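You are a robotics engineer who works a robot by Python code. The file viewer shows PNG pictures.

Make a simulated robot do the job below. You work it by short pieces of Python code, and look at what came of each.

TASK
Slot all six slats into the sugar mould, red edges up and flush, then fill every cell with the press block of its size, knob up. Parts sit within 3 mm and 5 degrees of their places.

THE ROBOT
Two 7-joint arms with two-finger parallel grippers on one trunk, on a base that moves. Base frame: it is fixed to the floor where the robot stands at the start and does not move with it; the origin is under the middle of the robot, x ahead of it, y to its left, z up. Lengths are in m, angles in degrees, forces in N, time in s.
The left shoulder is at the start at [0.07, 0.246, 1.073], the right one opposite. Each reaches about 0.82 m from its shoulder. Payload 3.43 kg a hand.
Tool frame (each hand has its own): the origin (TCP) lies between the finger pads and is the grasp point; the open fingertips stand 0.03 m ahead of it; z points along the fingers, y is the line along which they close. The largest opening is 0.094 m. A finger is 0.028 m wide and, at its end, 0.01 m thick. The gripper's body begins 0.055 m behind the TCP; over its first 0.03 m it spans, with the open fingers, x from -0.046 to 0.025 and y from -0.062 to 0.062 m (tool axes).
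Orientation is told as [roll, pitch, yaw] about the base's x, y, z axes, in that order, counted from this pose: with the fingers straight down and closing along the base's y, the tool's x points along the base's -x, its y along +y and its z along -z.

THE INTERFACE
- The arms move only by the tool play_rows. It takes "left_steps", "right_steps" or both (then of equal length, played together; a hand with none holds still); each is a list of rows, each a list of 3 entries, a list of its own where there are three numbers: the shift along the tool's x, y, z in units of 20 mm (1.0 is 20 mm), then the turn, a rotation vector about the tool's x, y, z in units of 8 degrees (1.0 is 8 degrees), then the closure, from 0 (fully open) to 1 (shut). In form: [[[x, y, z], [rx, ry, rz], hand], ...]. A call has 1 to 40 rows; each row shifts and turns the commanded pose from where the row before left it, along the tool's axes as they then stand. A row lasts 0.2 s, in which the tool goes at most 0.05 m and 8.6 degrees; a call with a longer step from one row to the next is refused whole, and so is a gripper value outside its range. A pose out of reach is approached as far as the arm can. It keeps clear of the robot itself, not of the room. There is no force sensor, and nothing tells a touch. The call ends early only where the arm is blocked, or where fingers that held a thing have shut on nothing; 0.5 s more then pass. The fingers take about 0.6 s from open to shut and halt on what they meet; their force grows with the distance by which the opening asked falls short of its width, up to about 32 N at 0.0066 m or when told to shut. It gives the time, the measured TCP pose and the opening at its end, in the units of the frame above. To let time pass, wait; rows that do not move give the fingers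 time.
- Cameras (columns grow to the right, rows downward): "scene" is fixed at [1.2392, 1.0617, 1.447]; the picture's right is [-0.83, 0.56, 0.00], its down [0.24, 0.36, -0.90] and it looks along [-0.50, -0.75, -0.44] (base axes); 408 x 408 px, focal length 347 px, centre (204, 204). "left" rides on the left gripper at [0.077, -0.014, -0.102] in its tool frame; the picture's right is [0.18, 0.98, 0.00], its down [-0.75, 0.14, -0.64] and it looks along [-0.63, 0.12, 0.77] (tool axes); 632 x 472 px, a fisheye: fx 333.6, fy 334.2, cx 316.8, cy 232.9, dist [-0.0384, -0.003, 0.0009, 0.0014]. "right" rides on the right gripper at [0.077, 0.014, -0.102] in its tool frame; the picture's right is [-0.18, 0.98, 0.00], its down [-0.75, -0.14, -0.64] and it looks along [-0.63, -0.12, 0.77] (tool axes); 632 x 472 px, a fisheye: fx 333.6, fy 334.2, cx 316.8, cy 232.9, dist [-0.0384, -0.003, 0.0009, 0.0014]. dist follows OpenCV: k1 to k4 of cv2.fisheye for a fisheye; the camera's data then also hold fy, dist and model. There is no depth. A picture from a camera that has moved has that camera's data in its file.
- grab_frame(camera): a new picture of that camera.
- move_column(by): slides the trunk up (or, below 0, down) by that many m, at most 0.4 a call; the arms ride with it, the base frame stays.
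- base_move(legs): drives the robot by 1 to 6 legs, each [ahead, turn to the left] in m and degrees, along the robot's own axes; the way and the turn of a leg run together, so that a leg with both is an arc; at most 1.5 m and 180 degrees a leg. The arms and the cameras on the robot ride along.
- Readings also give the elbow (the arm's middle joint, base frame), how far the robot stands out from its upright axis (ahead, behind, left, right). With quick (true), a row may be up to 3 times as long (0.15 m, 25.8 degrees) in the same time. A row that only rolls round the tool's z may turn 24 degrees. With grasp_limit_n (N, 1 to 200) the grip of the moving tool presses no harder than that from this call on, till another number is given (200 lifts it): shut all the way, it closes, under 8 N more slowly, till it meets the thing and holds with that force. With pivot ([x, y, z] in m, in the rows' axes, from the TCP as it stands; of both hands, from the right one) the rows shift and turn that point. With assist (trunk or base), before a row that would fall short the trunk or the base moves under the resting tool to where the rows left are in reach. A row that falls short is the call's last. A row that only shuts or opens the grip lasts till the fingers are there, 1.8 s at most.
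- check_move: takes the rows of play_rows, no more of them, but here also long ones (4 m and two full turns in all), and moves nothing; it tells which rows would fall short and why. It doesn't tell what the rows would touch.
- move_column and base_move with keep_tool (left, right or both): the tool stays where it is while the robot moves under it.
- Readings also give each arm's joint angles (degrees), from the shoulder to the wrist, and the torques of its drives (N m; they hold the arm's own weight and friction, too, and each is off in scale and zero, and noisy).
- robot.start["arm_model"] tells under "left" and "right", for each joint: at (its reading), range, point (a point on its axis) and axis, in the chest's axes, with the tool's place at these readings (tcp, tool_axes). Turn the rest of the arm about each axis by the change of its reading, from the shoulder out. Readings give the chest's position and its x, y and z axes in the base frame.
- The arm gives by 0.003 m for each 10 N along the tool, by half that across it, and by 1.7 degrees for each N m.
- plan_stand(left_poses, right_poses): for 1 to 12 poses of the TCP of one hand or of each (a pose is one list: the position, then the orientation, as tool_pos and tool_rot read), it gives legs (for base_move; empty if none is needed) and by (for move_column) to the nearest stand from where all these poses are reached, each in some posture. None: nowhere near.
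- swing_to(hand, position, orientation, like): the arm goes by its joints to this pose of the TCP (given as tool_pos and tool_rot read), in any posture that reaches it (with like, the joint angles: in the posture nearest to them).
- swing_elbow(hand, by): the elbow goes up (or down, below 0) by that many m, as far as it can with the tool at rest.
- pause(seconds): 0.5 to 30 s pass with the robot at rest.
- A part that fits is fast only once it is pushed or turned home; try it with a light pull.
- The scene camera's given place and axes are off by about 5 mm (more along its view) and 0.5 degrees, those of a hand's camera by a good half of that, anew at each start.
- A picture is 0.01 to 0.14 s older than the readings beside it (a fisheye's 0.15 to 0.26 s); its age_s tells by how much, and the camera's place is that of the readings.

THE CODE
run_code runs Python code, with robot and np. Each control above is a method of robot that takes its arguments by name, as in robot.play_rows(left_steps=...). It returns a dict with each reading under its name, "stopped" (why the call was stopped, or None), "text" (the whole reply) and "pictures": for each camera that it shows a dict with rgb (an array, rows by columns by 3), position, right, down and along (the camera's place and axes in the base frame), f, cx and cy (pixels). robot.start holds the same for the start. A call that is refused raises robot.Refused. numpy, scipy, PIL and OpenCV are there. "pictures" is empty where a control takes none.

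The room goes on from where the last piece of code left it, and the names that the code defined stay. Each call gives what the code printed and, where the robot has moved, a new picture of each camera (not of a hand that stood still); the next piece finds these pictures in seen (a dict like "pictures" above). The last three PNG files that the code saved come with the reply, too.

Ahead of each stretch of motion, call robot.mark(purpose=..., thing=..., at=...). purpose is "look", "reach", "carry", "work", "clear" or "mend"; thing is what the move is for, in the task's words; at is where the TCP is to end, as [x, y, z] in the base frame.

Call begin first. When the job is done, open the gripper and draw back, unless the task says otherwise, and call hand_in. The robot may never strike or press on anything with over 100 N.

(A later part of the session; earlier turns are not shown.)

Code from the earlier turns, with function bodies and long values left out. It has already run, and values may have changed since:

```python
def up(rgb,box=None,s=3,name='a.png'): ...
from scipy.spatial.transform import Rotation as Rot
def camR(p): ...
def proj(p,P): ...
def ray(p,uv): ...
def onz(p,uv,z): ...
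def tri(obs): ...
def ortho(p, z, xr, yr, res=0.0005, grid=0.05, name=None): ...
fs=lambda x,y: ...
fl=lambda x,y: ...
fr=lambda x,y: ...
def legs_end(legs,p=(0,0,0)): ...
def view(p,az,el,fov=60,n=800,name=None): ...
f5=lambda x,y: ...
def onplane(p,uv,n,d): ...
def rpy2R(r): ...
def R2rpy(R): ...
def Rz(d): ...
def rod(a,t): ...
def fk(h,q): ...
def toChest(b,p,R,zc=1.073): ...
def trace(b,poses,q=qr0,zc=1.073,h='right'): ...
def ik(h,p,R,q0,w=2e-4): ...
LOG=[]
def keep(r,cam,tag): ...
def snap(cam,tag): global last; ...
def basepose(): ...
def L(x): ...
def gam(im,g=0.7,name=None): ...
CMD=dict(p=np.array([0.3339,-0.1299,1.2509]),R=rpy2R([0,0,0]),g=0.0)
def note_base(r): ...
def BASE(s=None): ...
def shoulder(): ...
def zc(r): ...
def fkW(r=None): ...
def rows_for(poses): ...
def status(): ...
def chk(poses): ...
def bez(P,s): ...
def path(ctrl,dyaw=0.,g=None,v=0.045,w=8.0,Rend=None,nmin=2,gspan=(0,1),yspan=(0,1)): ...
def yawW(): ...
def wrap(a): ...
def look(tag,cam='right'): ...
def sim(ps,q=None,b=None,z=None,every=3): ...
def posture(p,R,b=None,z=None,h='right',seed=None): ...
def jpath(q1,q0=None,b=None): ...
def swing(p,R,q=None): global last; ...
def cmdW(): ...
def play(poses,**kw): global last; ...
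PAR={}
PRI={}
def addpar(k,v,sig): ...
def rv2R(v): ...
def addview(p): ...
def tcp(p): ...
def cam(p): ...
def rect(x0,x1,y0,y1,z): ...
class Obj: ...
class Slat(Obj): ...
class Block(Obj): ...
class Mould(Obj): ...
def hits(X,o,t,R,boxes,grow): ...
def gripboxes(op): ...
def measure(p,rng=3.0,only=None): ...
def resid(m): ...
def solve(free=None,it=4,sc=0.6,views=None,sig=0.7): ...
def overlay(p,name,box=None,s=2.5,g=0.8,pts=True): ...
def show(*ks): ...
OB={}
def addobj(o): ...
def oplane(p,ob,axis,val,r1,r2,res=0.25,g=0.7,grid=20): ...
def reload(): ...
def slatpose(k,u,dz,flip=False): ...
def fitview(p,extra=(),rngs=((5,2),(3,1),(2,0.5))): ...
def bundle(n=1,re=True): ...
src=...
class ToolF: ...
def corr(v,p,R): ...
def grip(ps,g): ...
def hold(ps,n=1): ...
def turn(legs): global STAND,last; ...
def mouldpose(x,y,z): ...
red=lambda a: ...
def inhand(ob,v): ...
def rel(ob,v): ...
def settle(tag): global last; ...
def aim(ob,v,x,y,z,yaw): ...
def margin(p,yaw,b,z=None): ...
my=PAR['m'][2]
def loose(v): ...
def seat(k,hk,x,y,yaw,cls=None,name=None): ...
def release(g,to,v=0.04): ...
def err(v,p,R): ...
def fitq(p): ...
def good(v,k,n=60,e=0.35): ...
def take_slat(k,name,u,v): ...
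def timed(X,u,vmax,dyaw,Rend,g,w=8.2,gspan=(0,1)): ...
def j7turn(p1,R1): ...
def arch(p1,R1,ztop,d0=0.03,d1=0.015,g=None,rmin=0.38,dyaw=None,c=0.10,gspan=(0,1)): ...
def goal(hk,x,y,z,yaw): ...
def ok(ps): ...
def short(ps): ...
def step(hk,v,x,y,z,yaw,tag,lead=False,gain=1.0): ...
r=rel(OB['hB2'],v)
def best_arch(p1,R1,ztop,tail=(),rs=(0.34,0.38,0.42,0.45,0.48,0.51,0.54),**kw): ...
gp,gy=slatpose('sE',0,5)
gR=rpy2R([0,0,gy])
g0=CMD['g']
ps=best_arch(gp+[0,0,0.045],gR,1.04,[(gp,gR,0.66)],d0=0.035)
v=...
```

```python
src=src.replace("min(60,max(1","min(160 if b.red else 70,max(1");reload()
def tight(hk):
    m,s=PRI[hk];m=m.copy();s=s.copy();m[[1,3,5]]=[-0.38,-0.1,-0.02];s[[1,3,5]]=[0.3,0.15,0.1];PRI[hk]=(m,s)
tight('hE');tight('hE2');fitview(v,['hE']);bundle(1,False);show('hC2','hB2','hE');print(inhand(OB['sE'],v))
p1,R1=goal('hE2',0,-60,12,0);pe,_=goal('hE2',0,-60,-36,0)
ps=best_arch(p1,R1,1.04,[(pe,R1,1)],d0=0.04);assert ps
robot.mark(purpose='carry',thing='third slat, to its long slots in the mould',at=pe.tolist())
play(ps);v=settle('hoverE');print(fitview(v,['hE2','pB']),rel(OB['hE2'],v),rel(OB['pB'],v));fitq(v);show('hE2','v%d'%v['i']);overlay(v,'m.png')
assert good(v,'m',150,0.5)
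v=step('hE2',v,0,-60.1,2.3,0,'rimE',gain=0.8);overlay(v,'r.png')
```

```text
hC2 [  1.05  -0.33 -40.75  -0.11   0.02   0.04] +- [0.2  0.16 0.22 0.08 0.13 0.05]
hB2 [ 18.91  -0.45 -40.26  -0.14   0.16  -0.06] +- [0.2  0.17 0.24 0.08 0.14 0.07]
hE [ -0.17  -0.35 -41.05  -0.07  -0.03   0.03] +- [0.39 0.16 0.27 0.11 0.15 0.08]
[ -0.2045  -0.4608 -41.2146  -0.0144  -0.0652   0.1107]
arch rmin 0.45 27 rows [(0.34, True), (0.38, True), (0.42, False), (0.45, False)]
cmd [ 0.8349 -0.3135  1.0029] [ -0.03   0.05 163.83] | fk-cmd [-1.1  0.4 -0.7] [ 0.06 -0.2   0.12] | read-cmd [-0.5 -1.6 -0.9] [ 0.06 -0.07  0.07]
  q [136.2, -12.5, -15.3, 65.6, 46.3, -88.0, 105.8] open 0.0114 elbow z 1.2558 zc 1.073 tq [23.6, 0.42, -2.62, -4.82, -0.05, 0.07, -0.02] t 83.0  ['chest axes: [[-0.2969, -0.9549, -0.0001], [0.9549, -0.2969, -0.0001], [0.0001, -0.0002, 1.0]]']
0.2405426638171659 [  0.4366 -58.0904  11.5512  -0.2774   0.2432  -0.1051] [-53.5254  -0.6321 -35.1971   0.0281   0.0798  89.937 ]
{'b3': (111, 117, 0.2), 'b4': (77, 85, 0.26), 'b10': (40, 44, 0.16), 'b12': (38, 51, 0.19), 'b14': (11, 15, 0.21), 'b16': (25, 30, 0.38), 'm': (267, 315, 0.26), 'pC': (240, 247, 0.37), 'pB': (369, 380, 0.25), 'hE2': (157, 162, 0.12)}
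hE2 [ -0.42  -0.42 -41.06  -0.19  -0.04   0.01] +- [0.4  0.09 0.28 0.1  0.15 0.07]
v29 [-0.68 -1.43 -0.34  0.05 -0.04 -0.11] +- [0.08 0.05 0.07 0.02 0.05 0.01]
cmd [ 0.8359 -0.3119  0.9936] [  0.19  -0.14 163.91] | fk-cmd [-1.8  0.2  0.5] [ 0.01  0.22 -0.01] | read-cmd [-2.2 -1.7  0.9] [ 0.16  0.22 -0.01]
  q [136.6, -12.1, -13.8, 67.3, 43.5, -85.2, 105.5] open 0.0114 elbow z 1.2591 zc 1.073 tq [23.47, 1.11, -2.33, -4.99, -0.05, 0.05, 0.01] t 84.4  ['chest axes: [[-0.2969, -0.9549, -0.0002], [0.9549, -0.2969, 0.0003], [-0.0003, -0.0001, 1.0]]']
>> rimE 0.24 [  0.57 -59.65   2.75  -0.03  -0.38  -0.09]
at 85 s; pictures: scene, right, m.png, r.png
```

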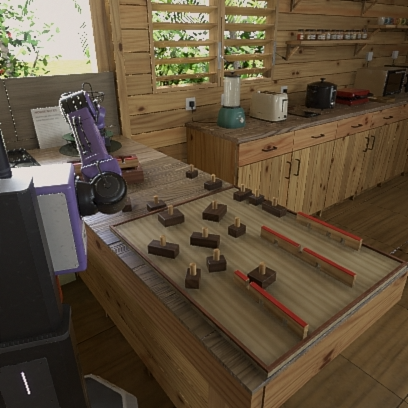

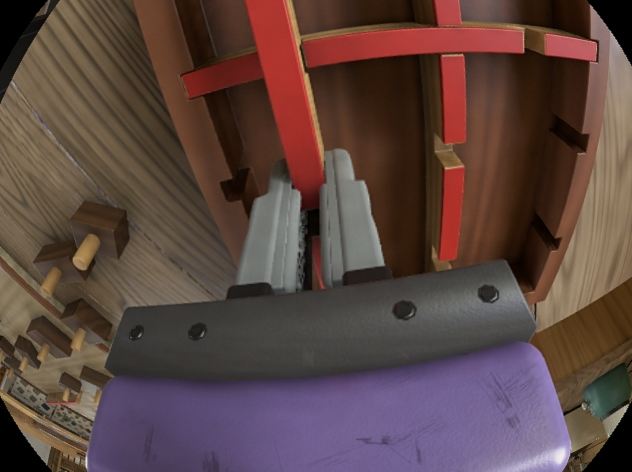

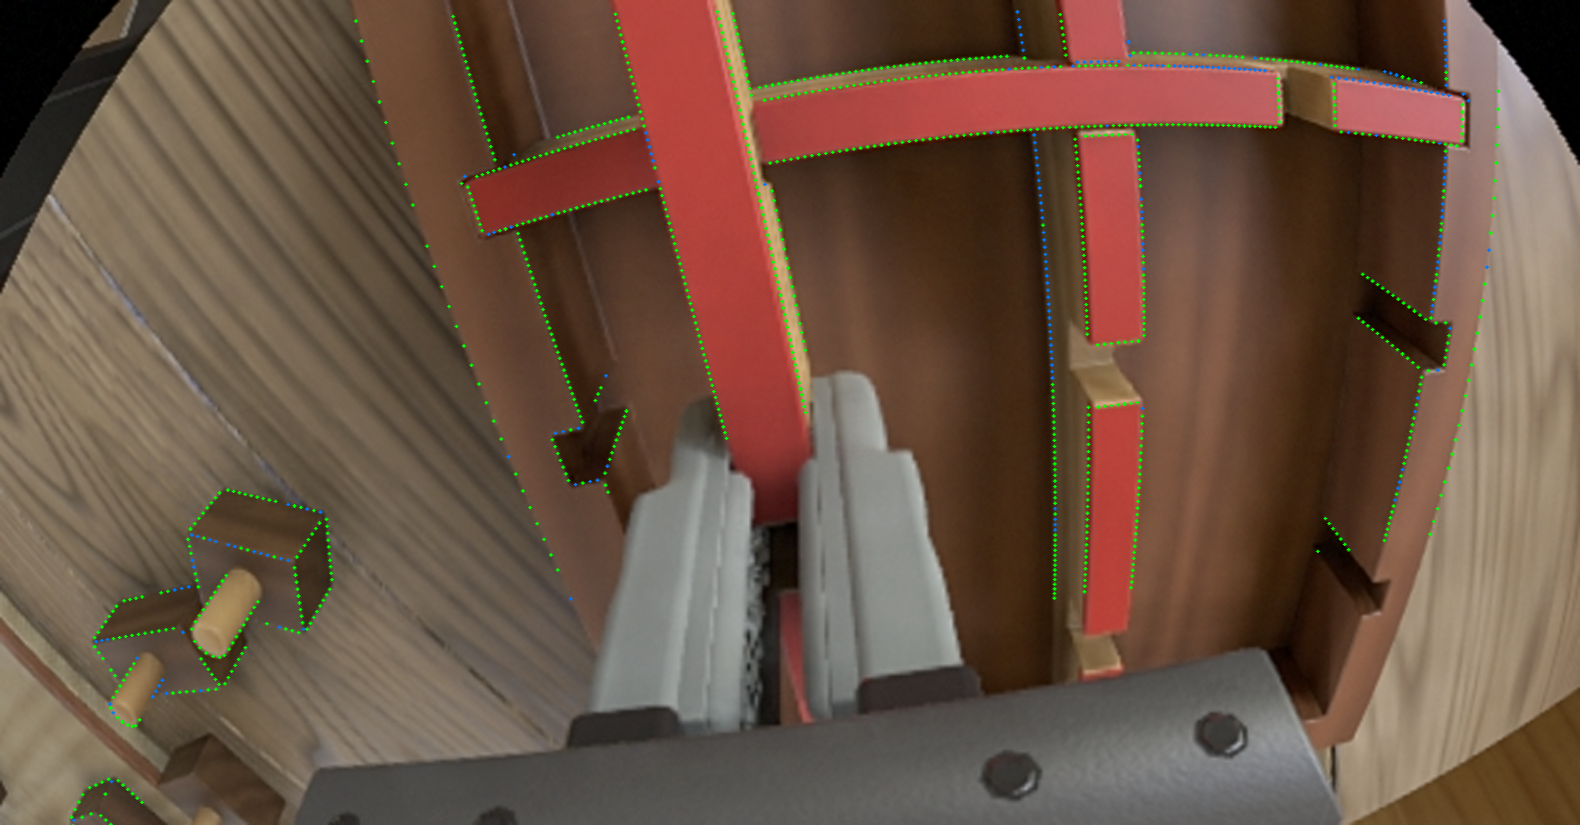

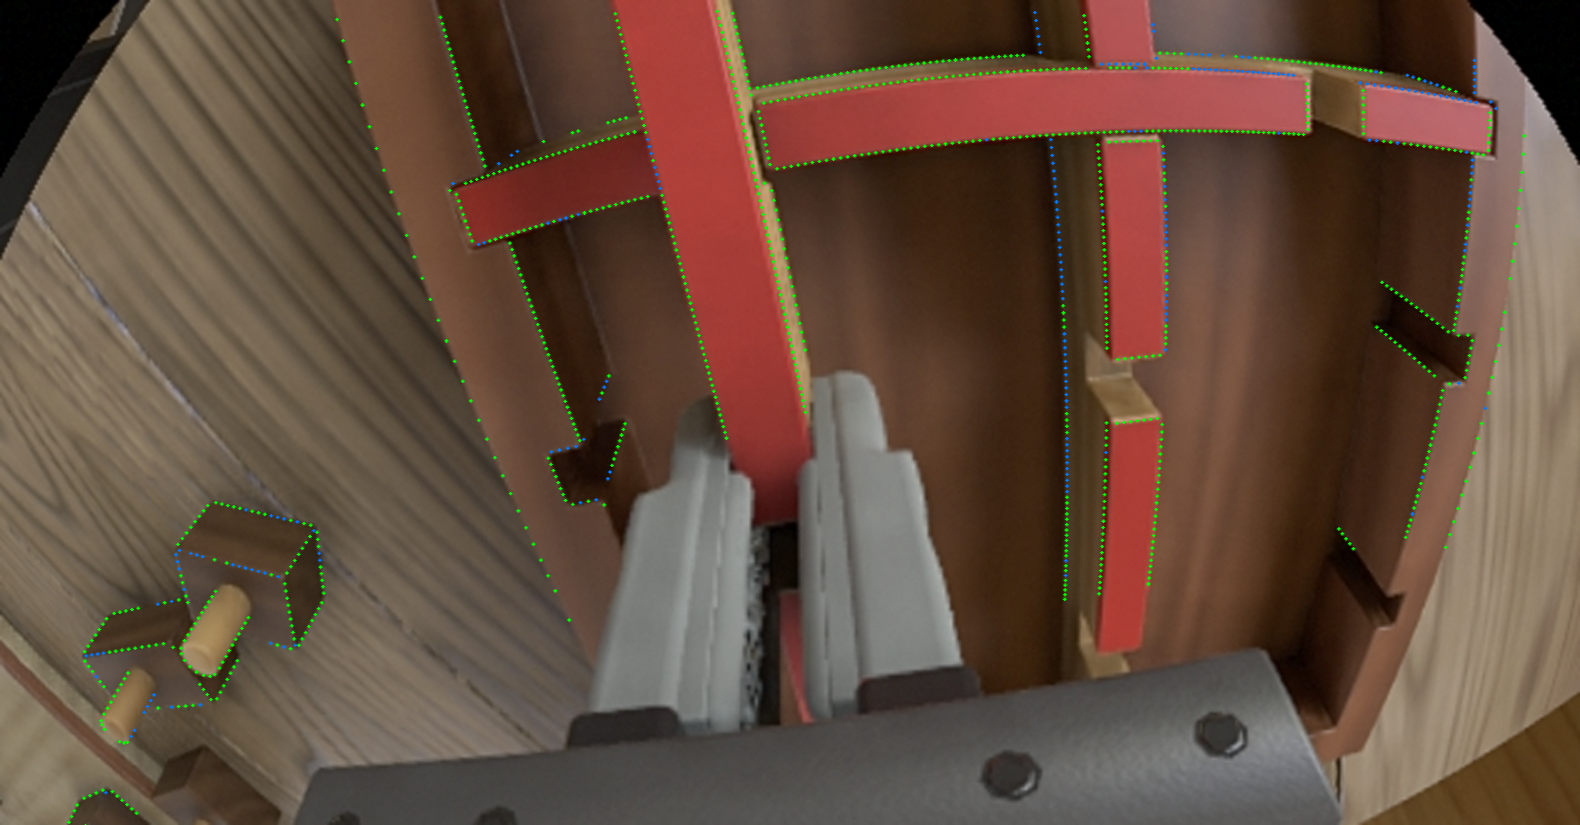

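```python
SEATED={'C':'pC','B':'pB'}
def reseat(names,i):
    for n in names:
        k=SEATED[n];o=OB[k];o.i1=i;k2='p%s_%d'%(n,i);addpar(k2,PAR[k],[0.7,0.7,0.3,0.3,1,0.15]);addobj(o.__class__(o.name,k2,'mould',i));SEATED[n]=k2
reseat('C',29)
for x in(LOG[29],v): fitview(x,['hE2']+list(SEATED.values()))
print(rel(OB['hE2'],v),[rel(OB[k],v).round(2) for k in SEATED.values()])
v=step('hE2',v,0.1,-60.2,-5,0,'inE',lead=True,gain=0.7)
r=rel(OB['hE2'],v)
if r[2]<-3.2 and abs(r[4])<0.8:
    v=step('hE2',v,0,-60.2,-36.8,0,'homeE',gain=0.5)
show('hE2');overlay(v,'r.png')
```

```text
[  0.536  -59.8096   2.5219  -0.0199  -0.4286  -0.078 ] [array([  0.75,  11.94, -35.29,  -0.33,  -0.12,   0.2 ]), array([-53.53,  -0.81, -35.44,  -0.03,  -0.01,  89.97])]
cmd [ 0.836  -0.3116  0.9861] [  0.21   0.16 163.97] | fk-cmd [-0.7 -0.  -0.1] [-0.15  0.11 -0.06] | read-cmd [-0.3 -1.4  0.4] [-0.1  -0.02 -0.07]
  q [136.3, -12.1, -13.6, 68.2, 43.4, -83.6, 104.6] open 0.0114 elbow z 1.2599 zc 1.073 tq [22.31, 0.94, -2.66, -5.21, -0.08, 0.11, 0.03] t 85.9  ['chest axes: [[-0.2969, -0.9549, -0.0003], [0.9549, -0.2969, -0.0001], [0.0, -0.0003, 1.0]]']
>> inE 0.19 [ -0.68 -59.86  -5.56   0.1    0.05  -0.05]
cmd [ 0.8358 -0.3114  0.9549] [  0.16   0.13 163.99] | fk-cmd [-0.4  0.1  0.6] [-0.21  0.25 -0.1 ] | read-cmd [ 0.  -0.6  0.7] [-0.32  0.12 -0.09]
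  q [134.2, -12.6, -13.6, 70.2, 42.4, -78.6, 102.2] open 0.0114 elbow z 1.2481 zc 1.073 tq [21.57, 0.19, -2.15, -4.25, 0.05, -0.11, 0.2] t 87.7  ['chest axes: [[-0.2969, -0.9549, 0.0001], [0.9549, -0.2969, -0.0001], [0.0001, 0.0001, 1.0]]']
>> homeE 0.18 [ -0.81 -60.45 -35.3    0.13   0.02   0.01]
hE2 [ -0.71  -0.42 -41.03  -0.25  -0.01   0.05] +- [0.2  0.05 0.24 0.07 0.14 0.05]
at 88 s; pictures: scene, right, r.png
```

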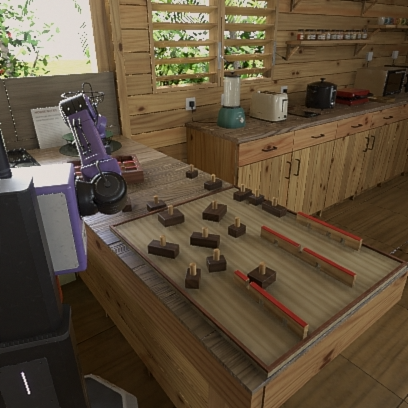

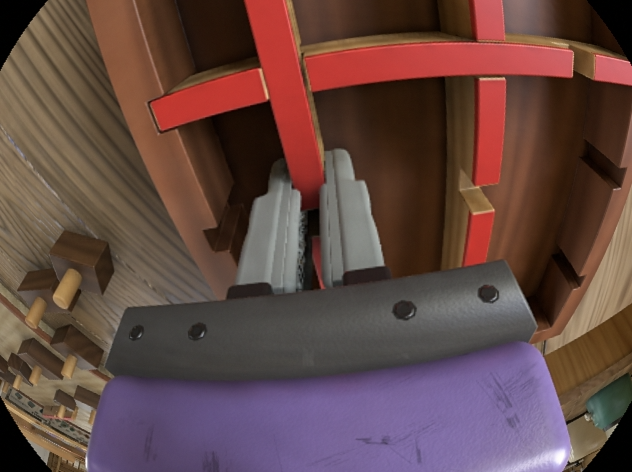

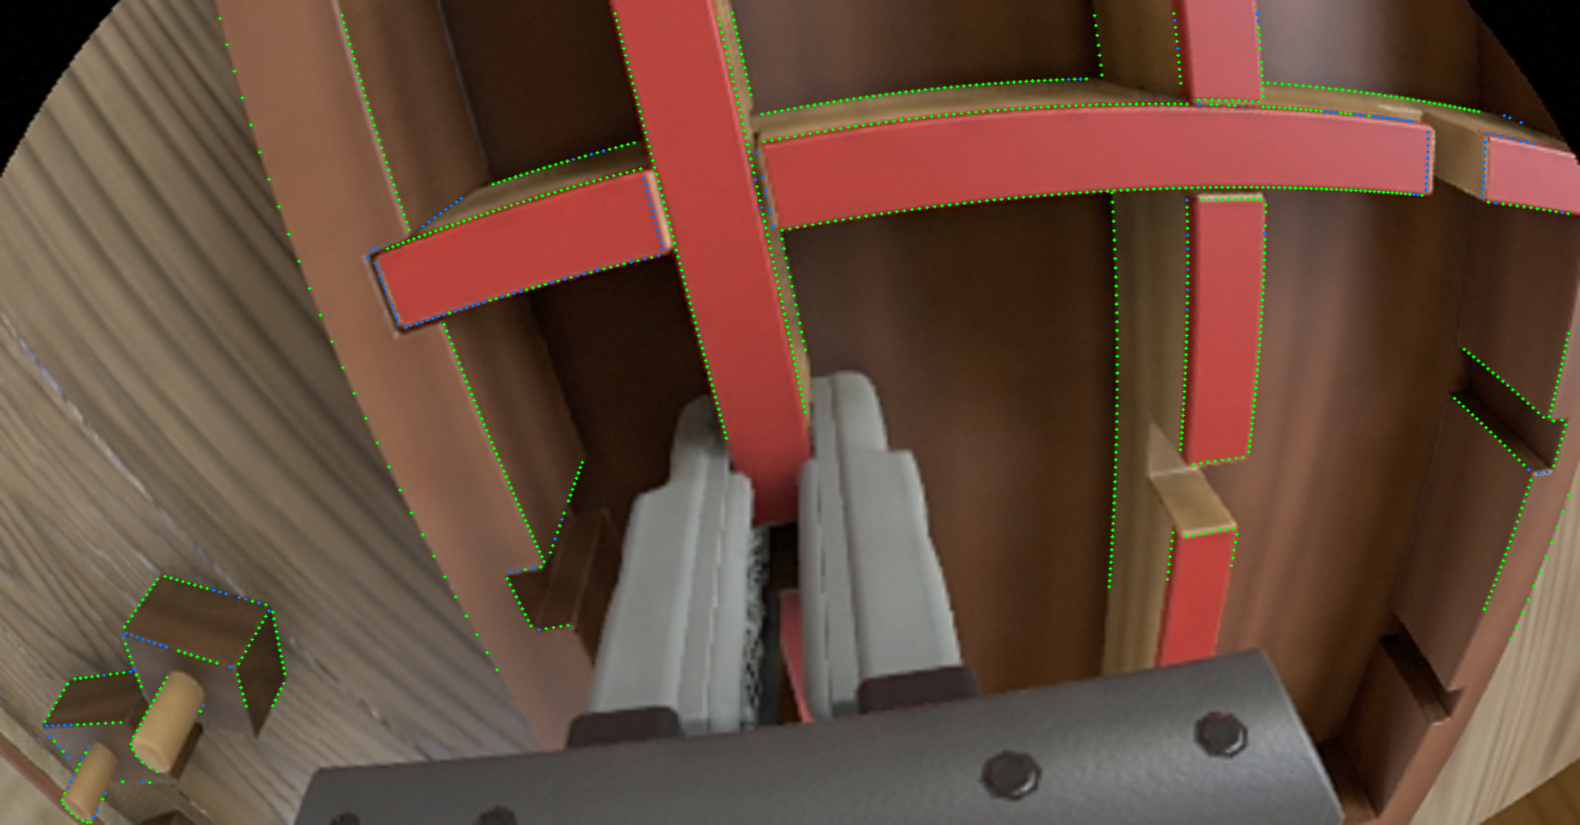

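```python
v=step('hE2',v,0.3,-60.3,-34.6,0,'trimE')
gp,gy=slatpose('sF',-20,5);b=BASE()
for h in(224,228,232,236,240): print(h,margin(gp+[0,0,0.045],gy,(b[0],b[1],h)),margin(gp,gy,(b[0],b[1],h)),'| flipped',margin(gp,gy+180,(b[0],b[1],h)))
for h in(256,262,270,280): print(h,margin(mouldpose(90,-20,55),my+270,(b[0],b[1],h)),margin(mouldpose(90,-20,5),my+270,(b[0],b[1],h)))
```

```text
cmd [ 0.8346 -0.3114  0.9556] [  0.03   0.11 163.99] | fk-cmd [ 0.7  0.3 -0.1] [-0.25  0.26 -0.04] | read-cmd [ 1.2 -0.5  0. ] [-0.36  0.11 -0.09]
  q [134.2, -12.6, -13.6, 70.2, 42.4, -78.7, 102.2] open 0.0114 elbow z 1.2481 zc 1.073 tq [20.63, 1.15, -2.32, -3.96, -0.03, -0.07, 0.06] t 88.4  ['chest axes: [[-0.2969, -0.9549, 0.0], [0.9549, -0.2969, -0.0001], [0.0001, 0.0, 1.0]]']
>> trimE 0.18 [ -0.8  -60.46 -35.32   0.13   0.02   0.01]
224 e 0.0 m 16(j1) r0.416 ez1.31 j7 -153 e 0.0 m 14(j1) r0.407 ez1.30 j7 -157 | flipped e 0.0 m 16(j1) r0.407 ez1.30 j7   22
228 e 0.0 m 14(j1) r0.425 ez1.30 j7 -156 e 0.0 m 12(j1) r0.415 ez1.30 j7 -159 | flipped e 0.0 m 16(j1) r0.415 ez1.29 j7   19
232 e 0.0 m 12(j1) r0.435 ez1.29 j7 -158 e 0.0 m 10(j7) r0.426 ez1.28 j7 -162 | flipped e 0.0 m 15(j1) r0.426 ez1.27 j7   16
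236 e 0.0 m 11(j1) r0.446 ez1.28 j7 -160 e 0.0 m  8(j7) r0.438 ez1.27 j7 -164 | flipped e 0.0 m 14(j1) r0.437 ez1.26 j7   14
240 e 0.0 m  8(j1) r0.459 ez1.26 j7 -162 e 0.1 m  5(j7) r0.451 ez1.24 j7 -167 | flipped e 0.0 m 12(j3) r0.450 ez1.23 j7   13
256 e 0.0 m 17(j7) r0.589 ez1.23 j7 -155 e 0.0 m 17(j7) r0.581 ez1.22 j7 -155
262 e 0.0 m 17(j7) r0.567 ez1.25 j7 -155 e 0.0 m 16(j7) r0.558 ez1.24 j7 -156
270 e 0.0 m 17(j7) r0.540 ez1.27 j7 -155 e 0.0 m 16(j7) r0.531 ez1.26 j7 -156
280 e 0.0 m  7(j1) r0.513 ez1.29 j7 -161 e 0.0 m  9(j1) r0.503 ez1.28 j7 -161
at 89 s; pictures: scene
```

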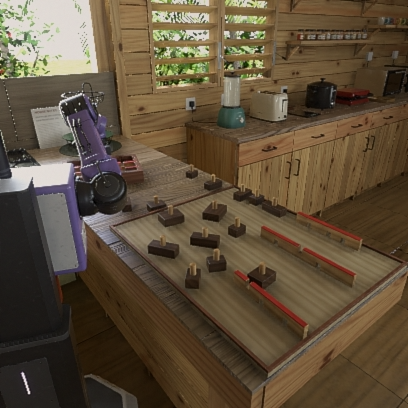

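```python
v=step('hE2',v,0.4,-60.4,-34.5,0,'trimE2')
```

```text
cmd [ 0.8335 -0.3112  0.9564] [ -0.1    0.08 163.97] | fk-cmd [0.5 0.2 0. ] [ 0.01 -0.01 -0.14] | read-cmd [ 0.4 -1.1  0.2] [ 0.09 -0.04 -0.17]
  q [133.9, -12.2, -13.6, 69.5, 42.5, -79.7, 102.7] open 0.0114 elbow z 1.2504 zc 1.073 tq [22.55, 1.63, -3.49, -5.09, -0.36, -0.15, -0.04] t 89.5  ['chest axes: [[-0.2968, -0.9549, -0.0004], [0.9549, -0.2968, -0.0004], [0.0003, -0.0005, 1.0]]']
>> trimE2 0.17 [  0.38 -60.41 -34.81  -0.39   0.24  -0.07]
at 90 s; pictures: scene
```

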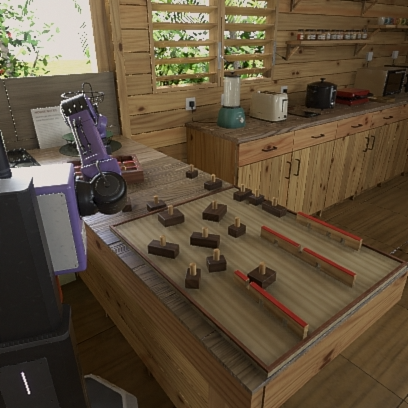

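```python
p,R=cmdW()
robot.mark(purpose='clear',thing='third slat',at=(p+[-0.015,0.02,0.08]).tolist())
reseat('CB',len(LOG));seat('E','hE2',0.4,-60.4,0);SEATED['E']='pE';release(0.66,[-0.015,0.02,0.08])
WIDE=((8,3),(5,2),(3,1),(2,0.5))
def after(tag):
    v=loose(look(tag));fitview(v,(),WIDE);print(fitview(v,list(SEATED.values()),((2,0.7),(2,0.5))),{n:rel(OB[k],v).round(1).tolist() for n,k in SEATED.items()});return v
v=after('afterE');overlay(v,'m.png')
gp,gy=slatpose('sF',-20,5);gR=rpy2R([0,0,gy])
robot.mark(purpose='reach',thing='fourth slat (short, one notch on top)',at=gp.tolist())
turn([[0,229-BASE()[2]]]);vl=loose(look('leftM2','left'))
ps=best_arch(gp+[0,0,0.045],gR,1.045,[(gp,gR,0.66)],d0=0.0,dyaw=(gy-yawW())%360);assert ps
play(ps);v=settle('preF');print(fitview(v,['sF']));show('sF');fitq(v)
if good(v,'sF'): v=take_slat('sF','F',-20,v)
overlay(v,'r.png')
```

```text
cmd [ 0.8185 -0.2912  1.0364] [ -0.1    0.08 163.97] | fk-cmd [ 0.3 -0.3  0.1] [-0.09 -0.13 -0.16] | read-cmd [ 0.5 -1.   0.1] [ 0.03 -0.24 -0.17]
  q [141.9, -9.4, -13.7, 68.6, 43.2, -90.4, 106.2] open 0.0317 elbow z 1.2823 zc 1.073 tq [21.99, 0.78, -2.25, -5.26, 0.03, -0.06, 0.06] t 91.7  ['chest axes: [[-0.2969, -0.9549, -0.0001], [0.9549, -0.2969, 0.0], [0.0, 0.0, 1.0]]']
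0.17029924834710647 {'C': [0.9, 11.9, -35.4, -0.3, -0.1, 0.2], 'B': [-53.4, -0.4, -35.5, 0.1, 0.0, 89.7], 'E': [0.3, -60.3, -34.3, -0.0, 0.3, 0.0]}
base [  1.2349   0.2023 228.4703]
cmd [ 0.6508 -0.0782  1.0364] [ -0.1    0.08 139.73] | fk-cmd [-0.5  0.7  0.2] [ 0.04  0.   -0.16] | read-cmd [ 1.   0.9 -1.3] [-0.   -0.15  0.07]
  q [141.9, -9.4, -13.8, 68.6, 43.1, -90.5, 106.2] open 0.0317 elbow z 1.2811 zc 1.073 tq [22.03, 0.58, -2.2, -5.37, 0.02, -0.1, 0.07] t 93.8  []
arch rmin 0.38 21 rows [(0.34, False), (0.38, False)]
cmd [0.7945 0.669  0.9924] [ -0.     0.   -89.28] | fk-cmd [ 1.3 -0.3 -0.1] [ 0.02 -0.16 -0.29] | read-cmd [ 1.9 -0.6 -0.4] [ 0.1  -0.1  -0.12]
  q [166.6, 23.9, -114.5, 105.5, 45.0, -71.3, -149.4] open 0.0317 elbow z 1.3248 zc 1.073 tq [-3.1, -10.27, -3.05, -4.26, 0.07, 0.07, -0.01] t 98.5  ['chest axes: [[-0.6607, -0.7507, 0.0], [0.7507, -0.6607, 0.0], [0.0, 0.0, 1.0]]']
0.11584938328861505
sF [794.64 649.05 -89.2 ] +- [0.09 0.12 0.06]
{'b16': (11, 11, 0.15), 'sD': (149, 151, 0.1), 'sA': (65, 70, 0.23), 'sF': (264, 281, 0.13)}
target in tool [-0.44 -1.62 45.22] [ 0.08 -0.07 -0.27]
cmd [0.7933 0.6686 0.9472] [ -0.08  -0.07 -89.01] | fk-cmd [1.6 0.4 1.2] [ 0.13 -0.12 -0.11] | read-cmd [ 1.7  1.1 -0.1] [-0.03 -0.08  0.01]
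  q [161.4, 30.3, -113.3, 107.7, 53.3, -66.6, -158.2] open 0.0317 elbow z 1.3024 zc 1.073 tq [-1.81, -10.43, -4.07, -3.86, 0.01, 0.09, -0.03] t 100.2  ['chest axes: [[-0.6607, -0.7507, 0.0], [0.7507, -0.6607, 0.0002], [-0.0001, 0.0001, 1.0]]']
cmd [0.7933 0.6686 0.9472] [ -0.08  -0.07 -89.01] | fk-cmd [1.9 0.4 0.5] [ 0.07 -0.19 -0.14] | read-cmd [ 1.5  1.  -0.3] [-0.03 -0.18  0.01]
  q [161.4, 30.4, -113.3, 107.7, 53.3, -66.6, -158.2] open 0.0111 elbow z 1.3024 zc 1.073 tq [-2.02, -11.29, -4.42, -3.62, -0.03, -0.04, 0.06] t 100.9  ['chest axes: [[-0.6607, -0.7507, -0.0001], [0.7507, -0.6607, 0.0], [-0.0001, -0.0001, 1.0]]']
0.14371881234919476
{'sD': (110, 110, 0.16), 'sA': (52, 52, 0.34), 'sF': (148, 148, 0.09)}
0.13021040431733974 expected [ 20.2855  -0.9694 -40.257   -0.0192  -0.021   -0.1859]
hF [ 20.47  -0.93 -40.23  -0.01  -0.02  -0.16] +- [0.32 0.16 0.28 0.14 0.15 0.12]
v38 [-0.18  0.02 -0.43  0.01 -0.01  0.  ] +- [0.47 0.42 0.32 0.06 0.05 0.06]
at 101 s; pictures: scene, right, left, m.png, r.png
```

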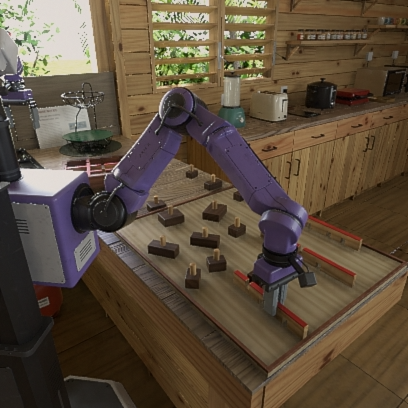

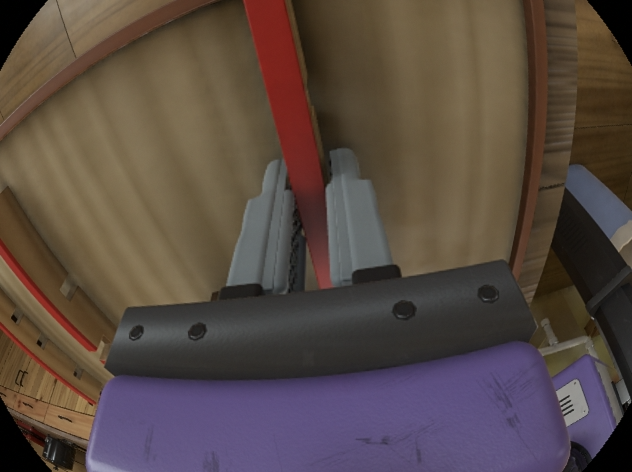

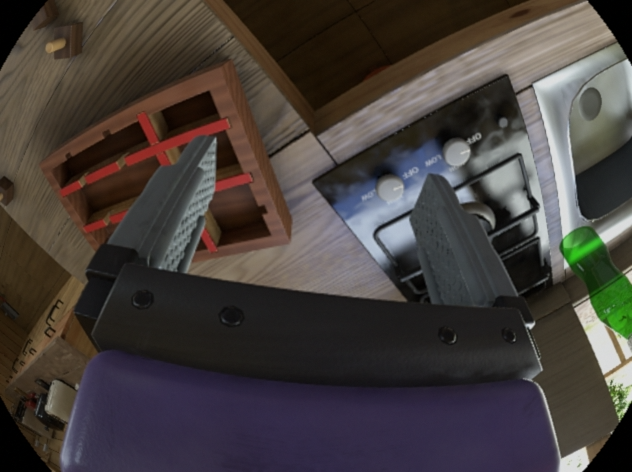

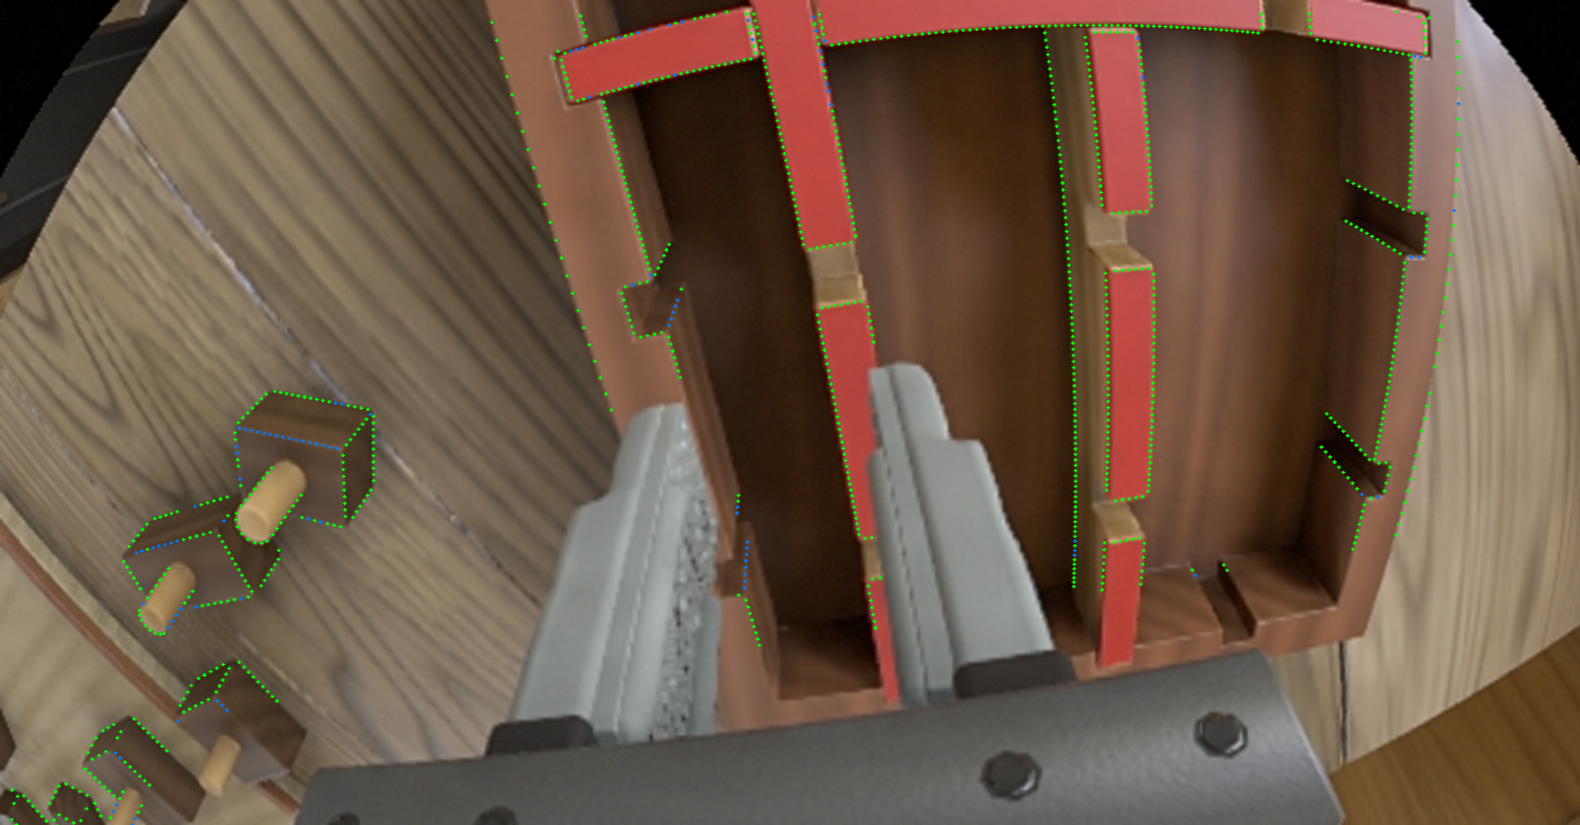

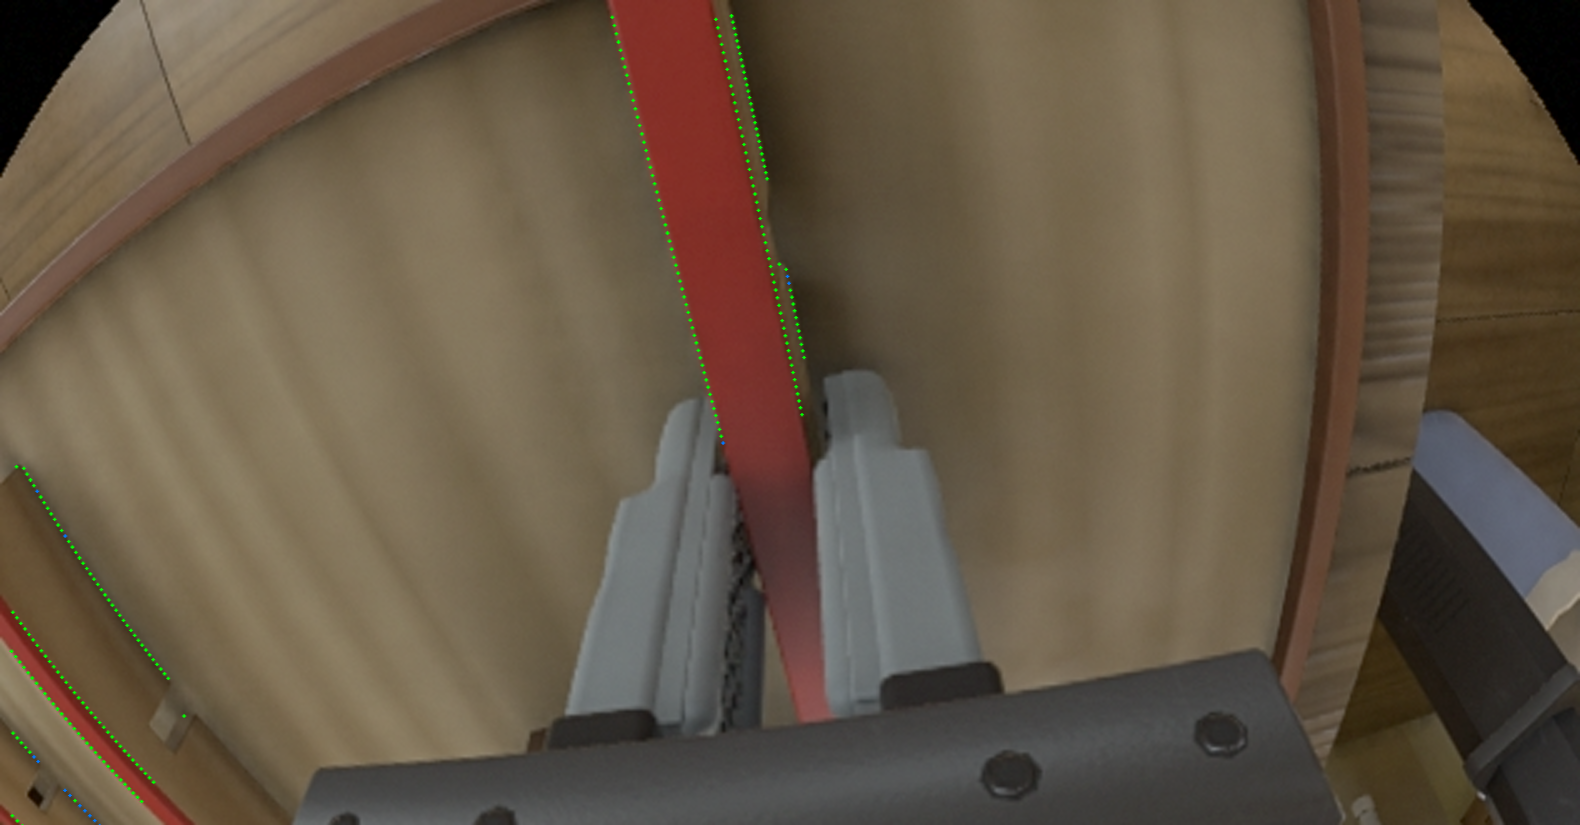

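```python
tight('hF2')
pe,_=goal('hF2',90,0,-36,90)
robot.mark(purpose='carry',thing='fourth slat, to its cross slots in the mould',at=pe.tolist())
p,R=cmdW();ps=path([p+[0,0,0.07],p+[-0.015,-0.012,0.08]],v=0.035);assert ok(ps);play(ps)
turn([[0,252-BASE()[2]]])
v=loose(look('carryF'));fitview(v,(),WIDE);print(fitview(v,['hF2']));show('hF2');fitq(v)
p1,R1=goal('hF2',90.3,-1,12,90)
ps=best_arch(p1,R1,1.04,[(pe,R1,1)],d0=0.0);assert ps
play(ps);v=settle('hoverF');print(fitview(v,['hF2']+list(SEATED.values())),rel(OB['hF2'],v),{n:rel(OB[k],v).round(1).tolist() for n,k in SEATED.items()});fitq(v);show('hF2','v%d'%v['i']);overlay(v,'m.png')
assert good(v,'m',150,0.5)
v=step('hF2',v,90.3,0,2.3,90,'rimF',gain=0.8);overlay(v,'r.png')
```

```text
4 rows: every row is in reach
cmd [0.7783 0.6566 1.0272] [ -0.08  -0.07 -89.01] | fk-cmd [1.7 0.6 0.3] [ 0.17 -0.13 -0.15] | read-cmd [ 1.3 -0.1 -0.5] [ 0.07 -0.18  0.01]
  q [159.7, 22.4, -114.8, 103.4, 52.9, -80.3, -147.7] open 0.0109 elbow z 1.32 zc 1.073 tq [-0.32, -10.51, -3.98, -4.65, 0.02, -0.07, 0.09] t 102.2  ['chest axes: [[-0.6607, -0.7507, -0.0001], [0.7507, -0.6607, 0.0], [-0.0001, -0.0001, 1.0]]']
base [  1.2368   0.2031 252.1442]
cmd [0.6363 0.4358 1.0272] [ -0.08  -0.07 -65.34] | fk-cmd [1.  1.5 0.6] [ 0.22 -0.03 -0.16] | read-cmd [ 1.1  0.5 -0.4] [ 0.   -0.08 -0.06]
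  q [159.8, 22.4, -114.8, 103.3, 52.8, -80.3, -147.6] open 0.0109 elbow z 1.3206 zc 1.073 tq [-0.56, -9.74, -4.18, -4.52, -0.05, 0.06, 0.03] t 104.2  []
0.2223954405897734
hF2 [ 20.49  -0.46 -40.18  -0.1   -0.01  -0.01] +- [0.29 0.11 0.28 0.12 0.15 0.08]
{'b7': (39, 41, 0.45), 'b8': (141, 146, 0.42), 'b12': (56, 56, 0.36), 'b14': (82, 129, 0.25), 'b15': (102, 108, 0.27), 'b16': (29, 94, 0.14), 'sD': (117, 117, 0.14), 'sA': (118, 128, 0.17), 'hF2': (119, 148, 0.1)}
arch rmin 0.38 20 rows [(0.34, False), (0.38, False)]
cmd [ 0.7382 -0.3255  1.002 ] [   0.1     0.01 -106.01] | fk-cmd [ 0.3  1.4 -3.1] [ 0.14 -0.06  0.09] | read-cmd [ 0.2  1.5 -2.5] [ 0.28 -0.08  0.01]
  q [116.7, -11.9, -49.0, 44.6, 80.9, -105.8, 9.7] open 0.0109 elbow z 1.1872 zc 1.073 tq [26.2, -0.95, -5.0, -3.22, -0.08, 0.07, 0.01] t 108.7  ['chest axes: [[-0.306, -0.952, -0.0002], [0.952, -0.306, -0.0001], [0.0, -0.0002, 1.0]]']
0.17653110756362905 [91.5742 -2.9651  9.5377  0.0043  0.1652 89.955 ] {'C': [0.9, 12.0, -35.4, -0.0, -0.1, 0.2], 'B': [-53.5, -0.5, -35.2, 0.1, 0.0, 89.7], 'E': [0.8, -60.1, -35.2, 0.2, -0.0, -0.1]}
{'b1': (18, 22, 0.4), 'm': (241, 280, 0.2), 'pC_35': (223, 268, 0.18), 'pB_35': (175, 209, 0.23), 'pE': (427, 433, 0.19), 'hF2': (140, 147, 0.16)}
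hF2 [ 20.48  -0.39 -40.08  -0.02   0.02  -0.03] +- [0.23 0.09 0.26 0.09 0.14 0.06]
v40 [-0.54  0.95 -1.07  0.02  0.03 -0.12] +- [0.1  0.08 0.11 0.05 0.04 0.02]
cmd [ 0.7385 -0.3279  0.9947] [   0.09   -0.12 -105.98] | fk-cmd [ 0.5  0.6 -2.5] [ 0.24 -0.02  0.01] | read-cmd [-0.7  0.8 -2.5] [ 0.41 -0.12  0.08]
  q [115.8, -11.7, -48.8, 43.8, 80.6, -105.1, 9.9] open 0.0109 elbow z 1.1817 zc 1.073 tq [26.36, -0.63, -4.7, -3.43, -0.05, 0.06, 0.02] t 110.3  ['chest axes: [[-0.306, -0.952, -0.0003], [0.952, -0.306, 0.0], [-0.0001, -0.0003, 1.0]]']
>> rimF 0.19 [89.76 -0.13  2.41  0.03  0.14 89.97]
at 111 s; pictures: scene, right, left, m.png, r.png
```

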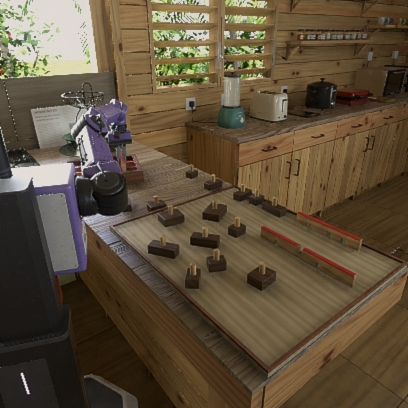

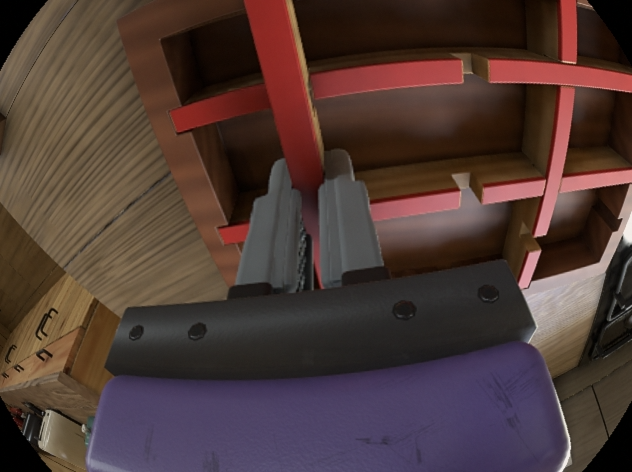

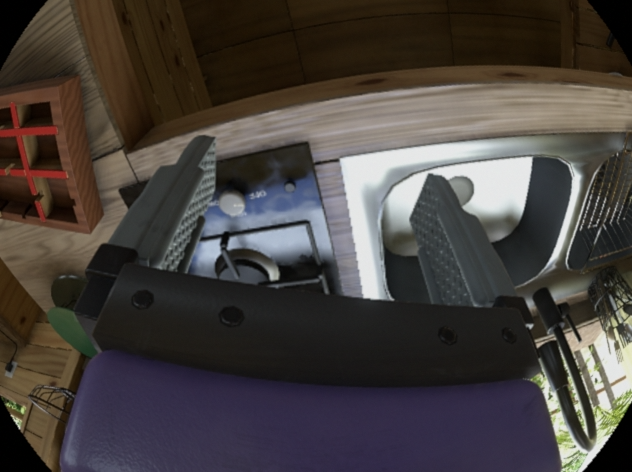

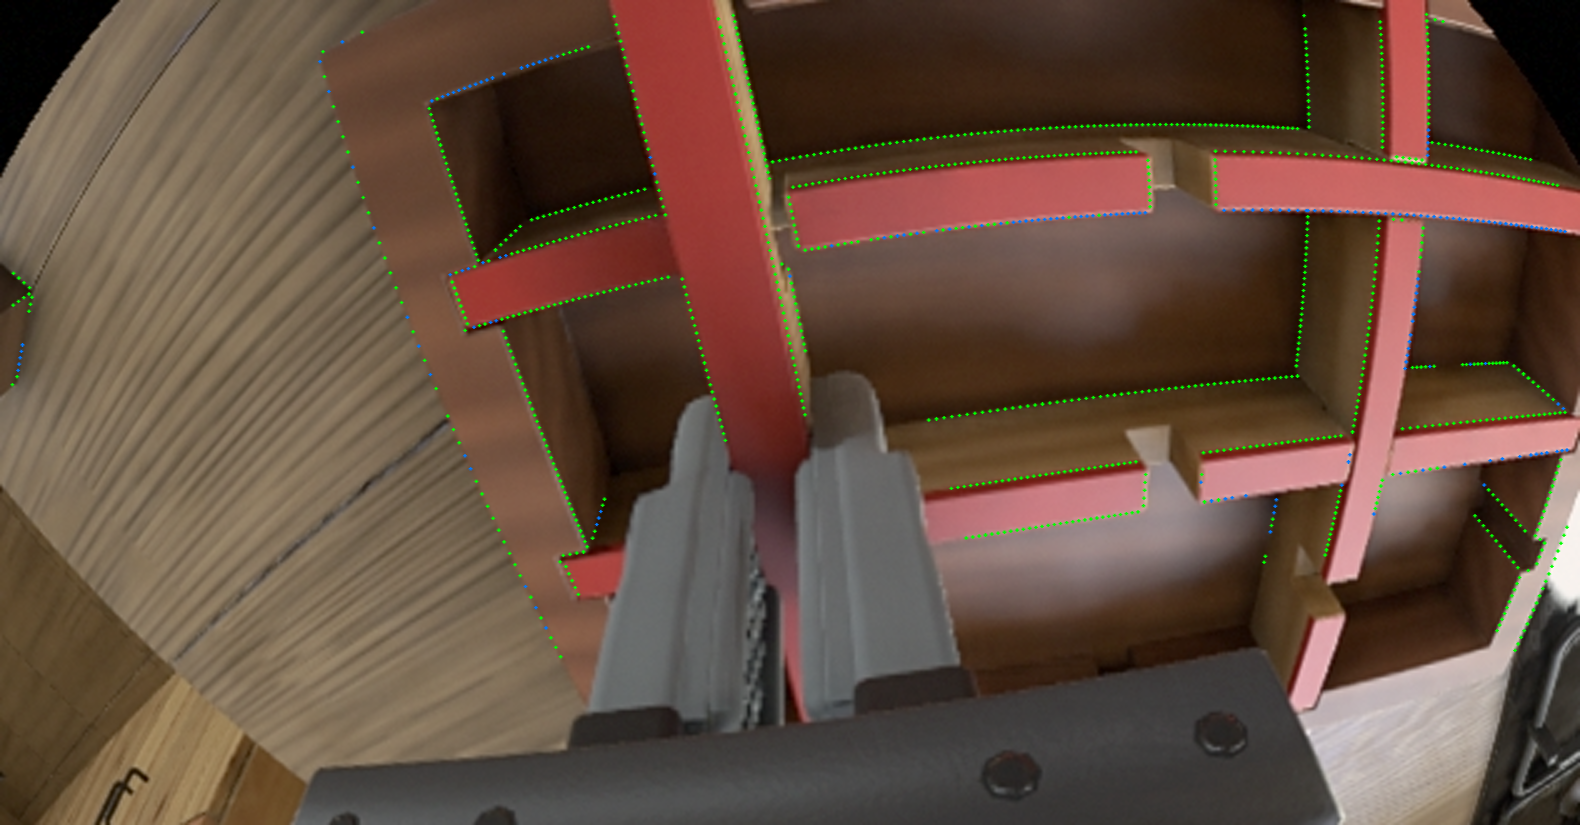

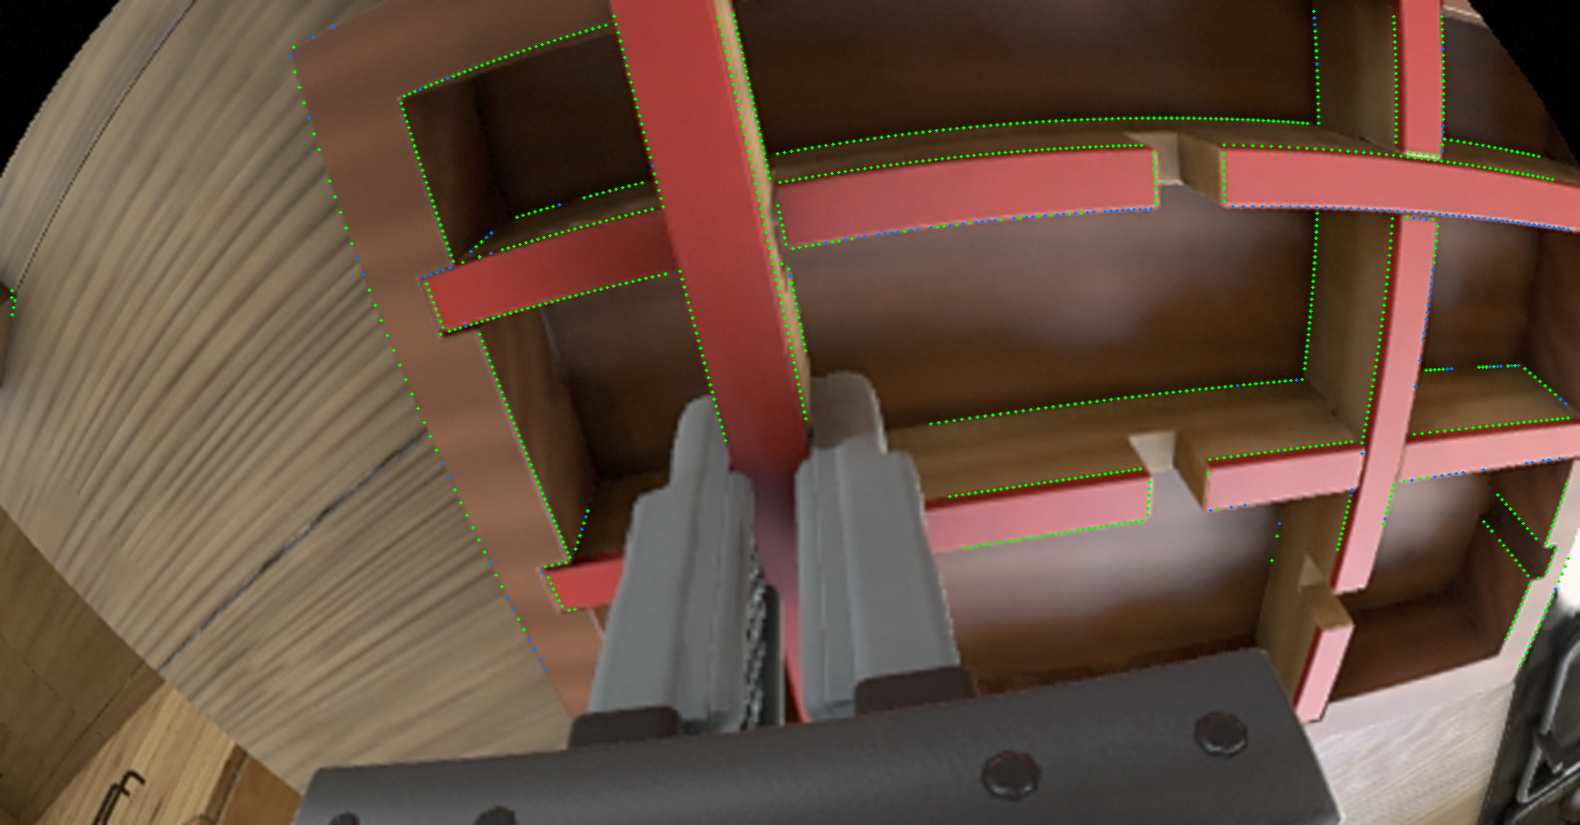

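```python
v=step('hF2',v,90.4,0,-5,90,'inF',lead=True,gain=1.0)
r=rel(OB['hF2'],v)
if r[2]<-3.2 and abs(r[4])<0.8:
    v=step('hF2',v,90.3,0,-36.8,90,'homeF',gain=0.5)
show('hF2');overlay(v,'r.png')
```

```text
cmd [ 0.7379 -0.3278  0.9873] [   0.06   -0.27 -105.95] | fk-cmd [0.1 0.9 0.1] [-0.51  0.04  0.03] | read-cmd [-0.1  1.2 -1.1] [-0.59  0.23  0.05]
  q [115.2, -13.2, -51.6, 46.0, 83.4, -103.7, 7.5] open 0.0109 elbow z 1.1788 zc 1.073 tq [23.13, -0.61, -4.48, -2.93, 0.1, 0.28, 0.06] t 111.9  ['chest axes: [[-0.3062, -0.952, 0.001], [0.952, -0.3062, -0.0003], [0.0006, 0.0008, 1.0]]']
>> inF 0.18 [90.84 -0.21 -1.79  0.11 -0.84 89.96]
hF2 [ 20.4   -0.34 -39.96   0.02   0.05  -0.02] +- [0.18 0.07 0.25 0.07 0.14 0.05]
at 112 s; pictures: scene, right, r.png
```

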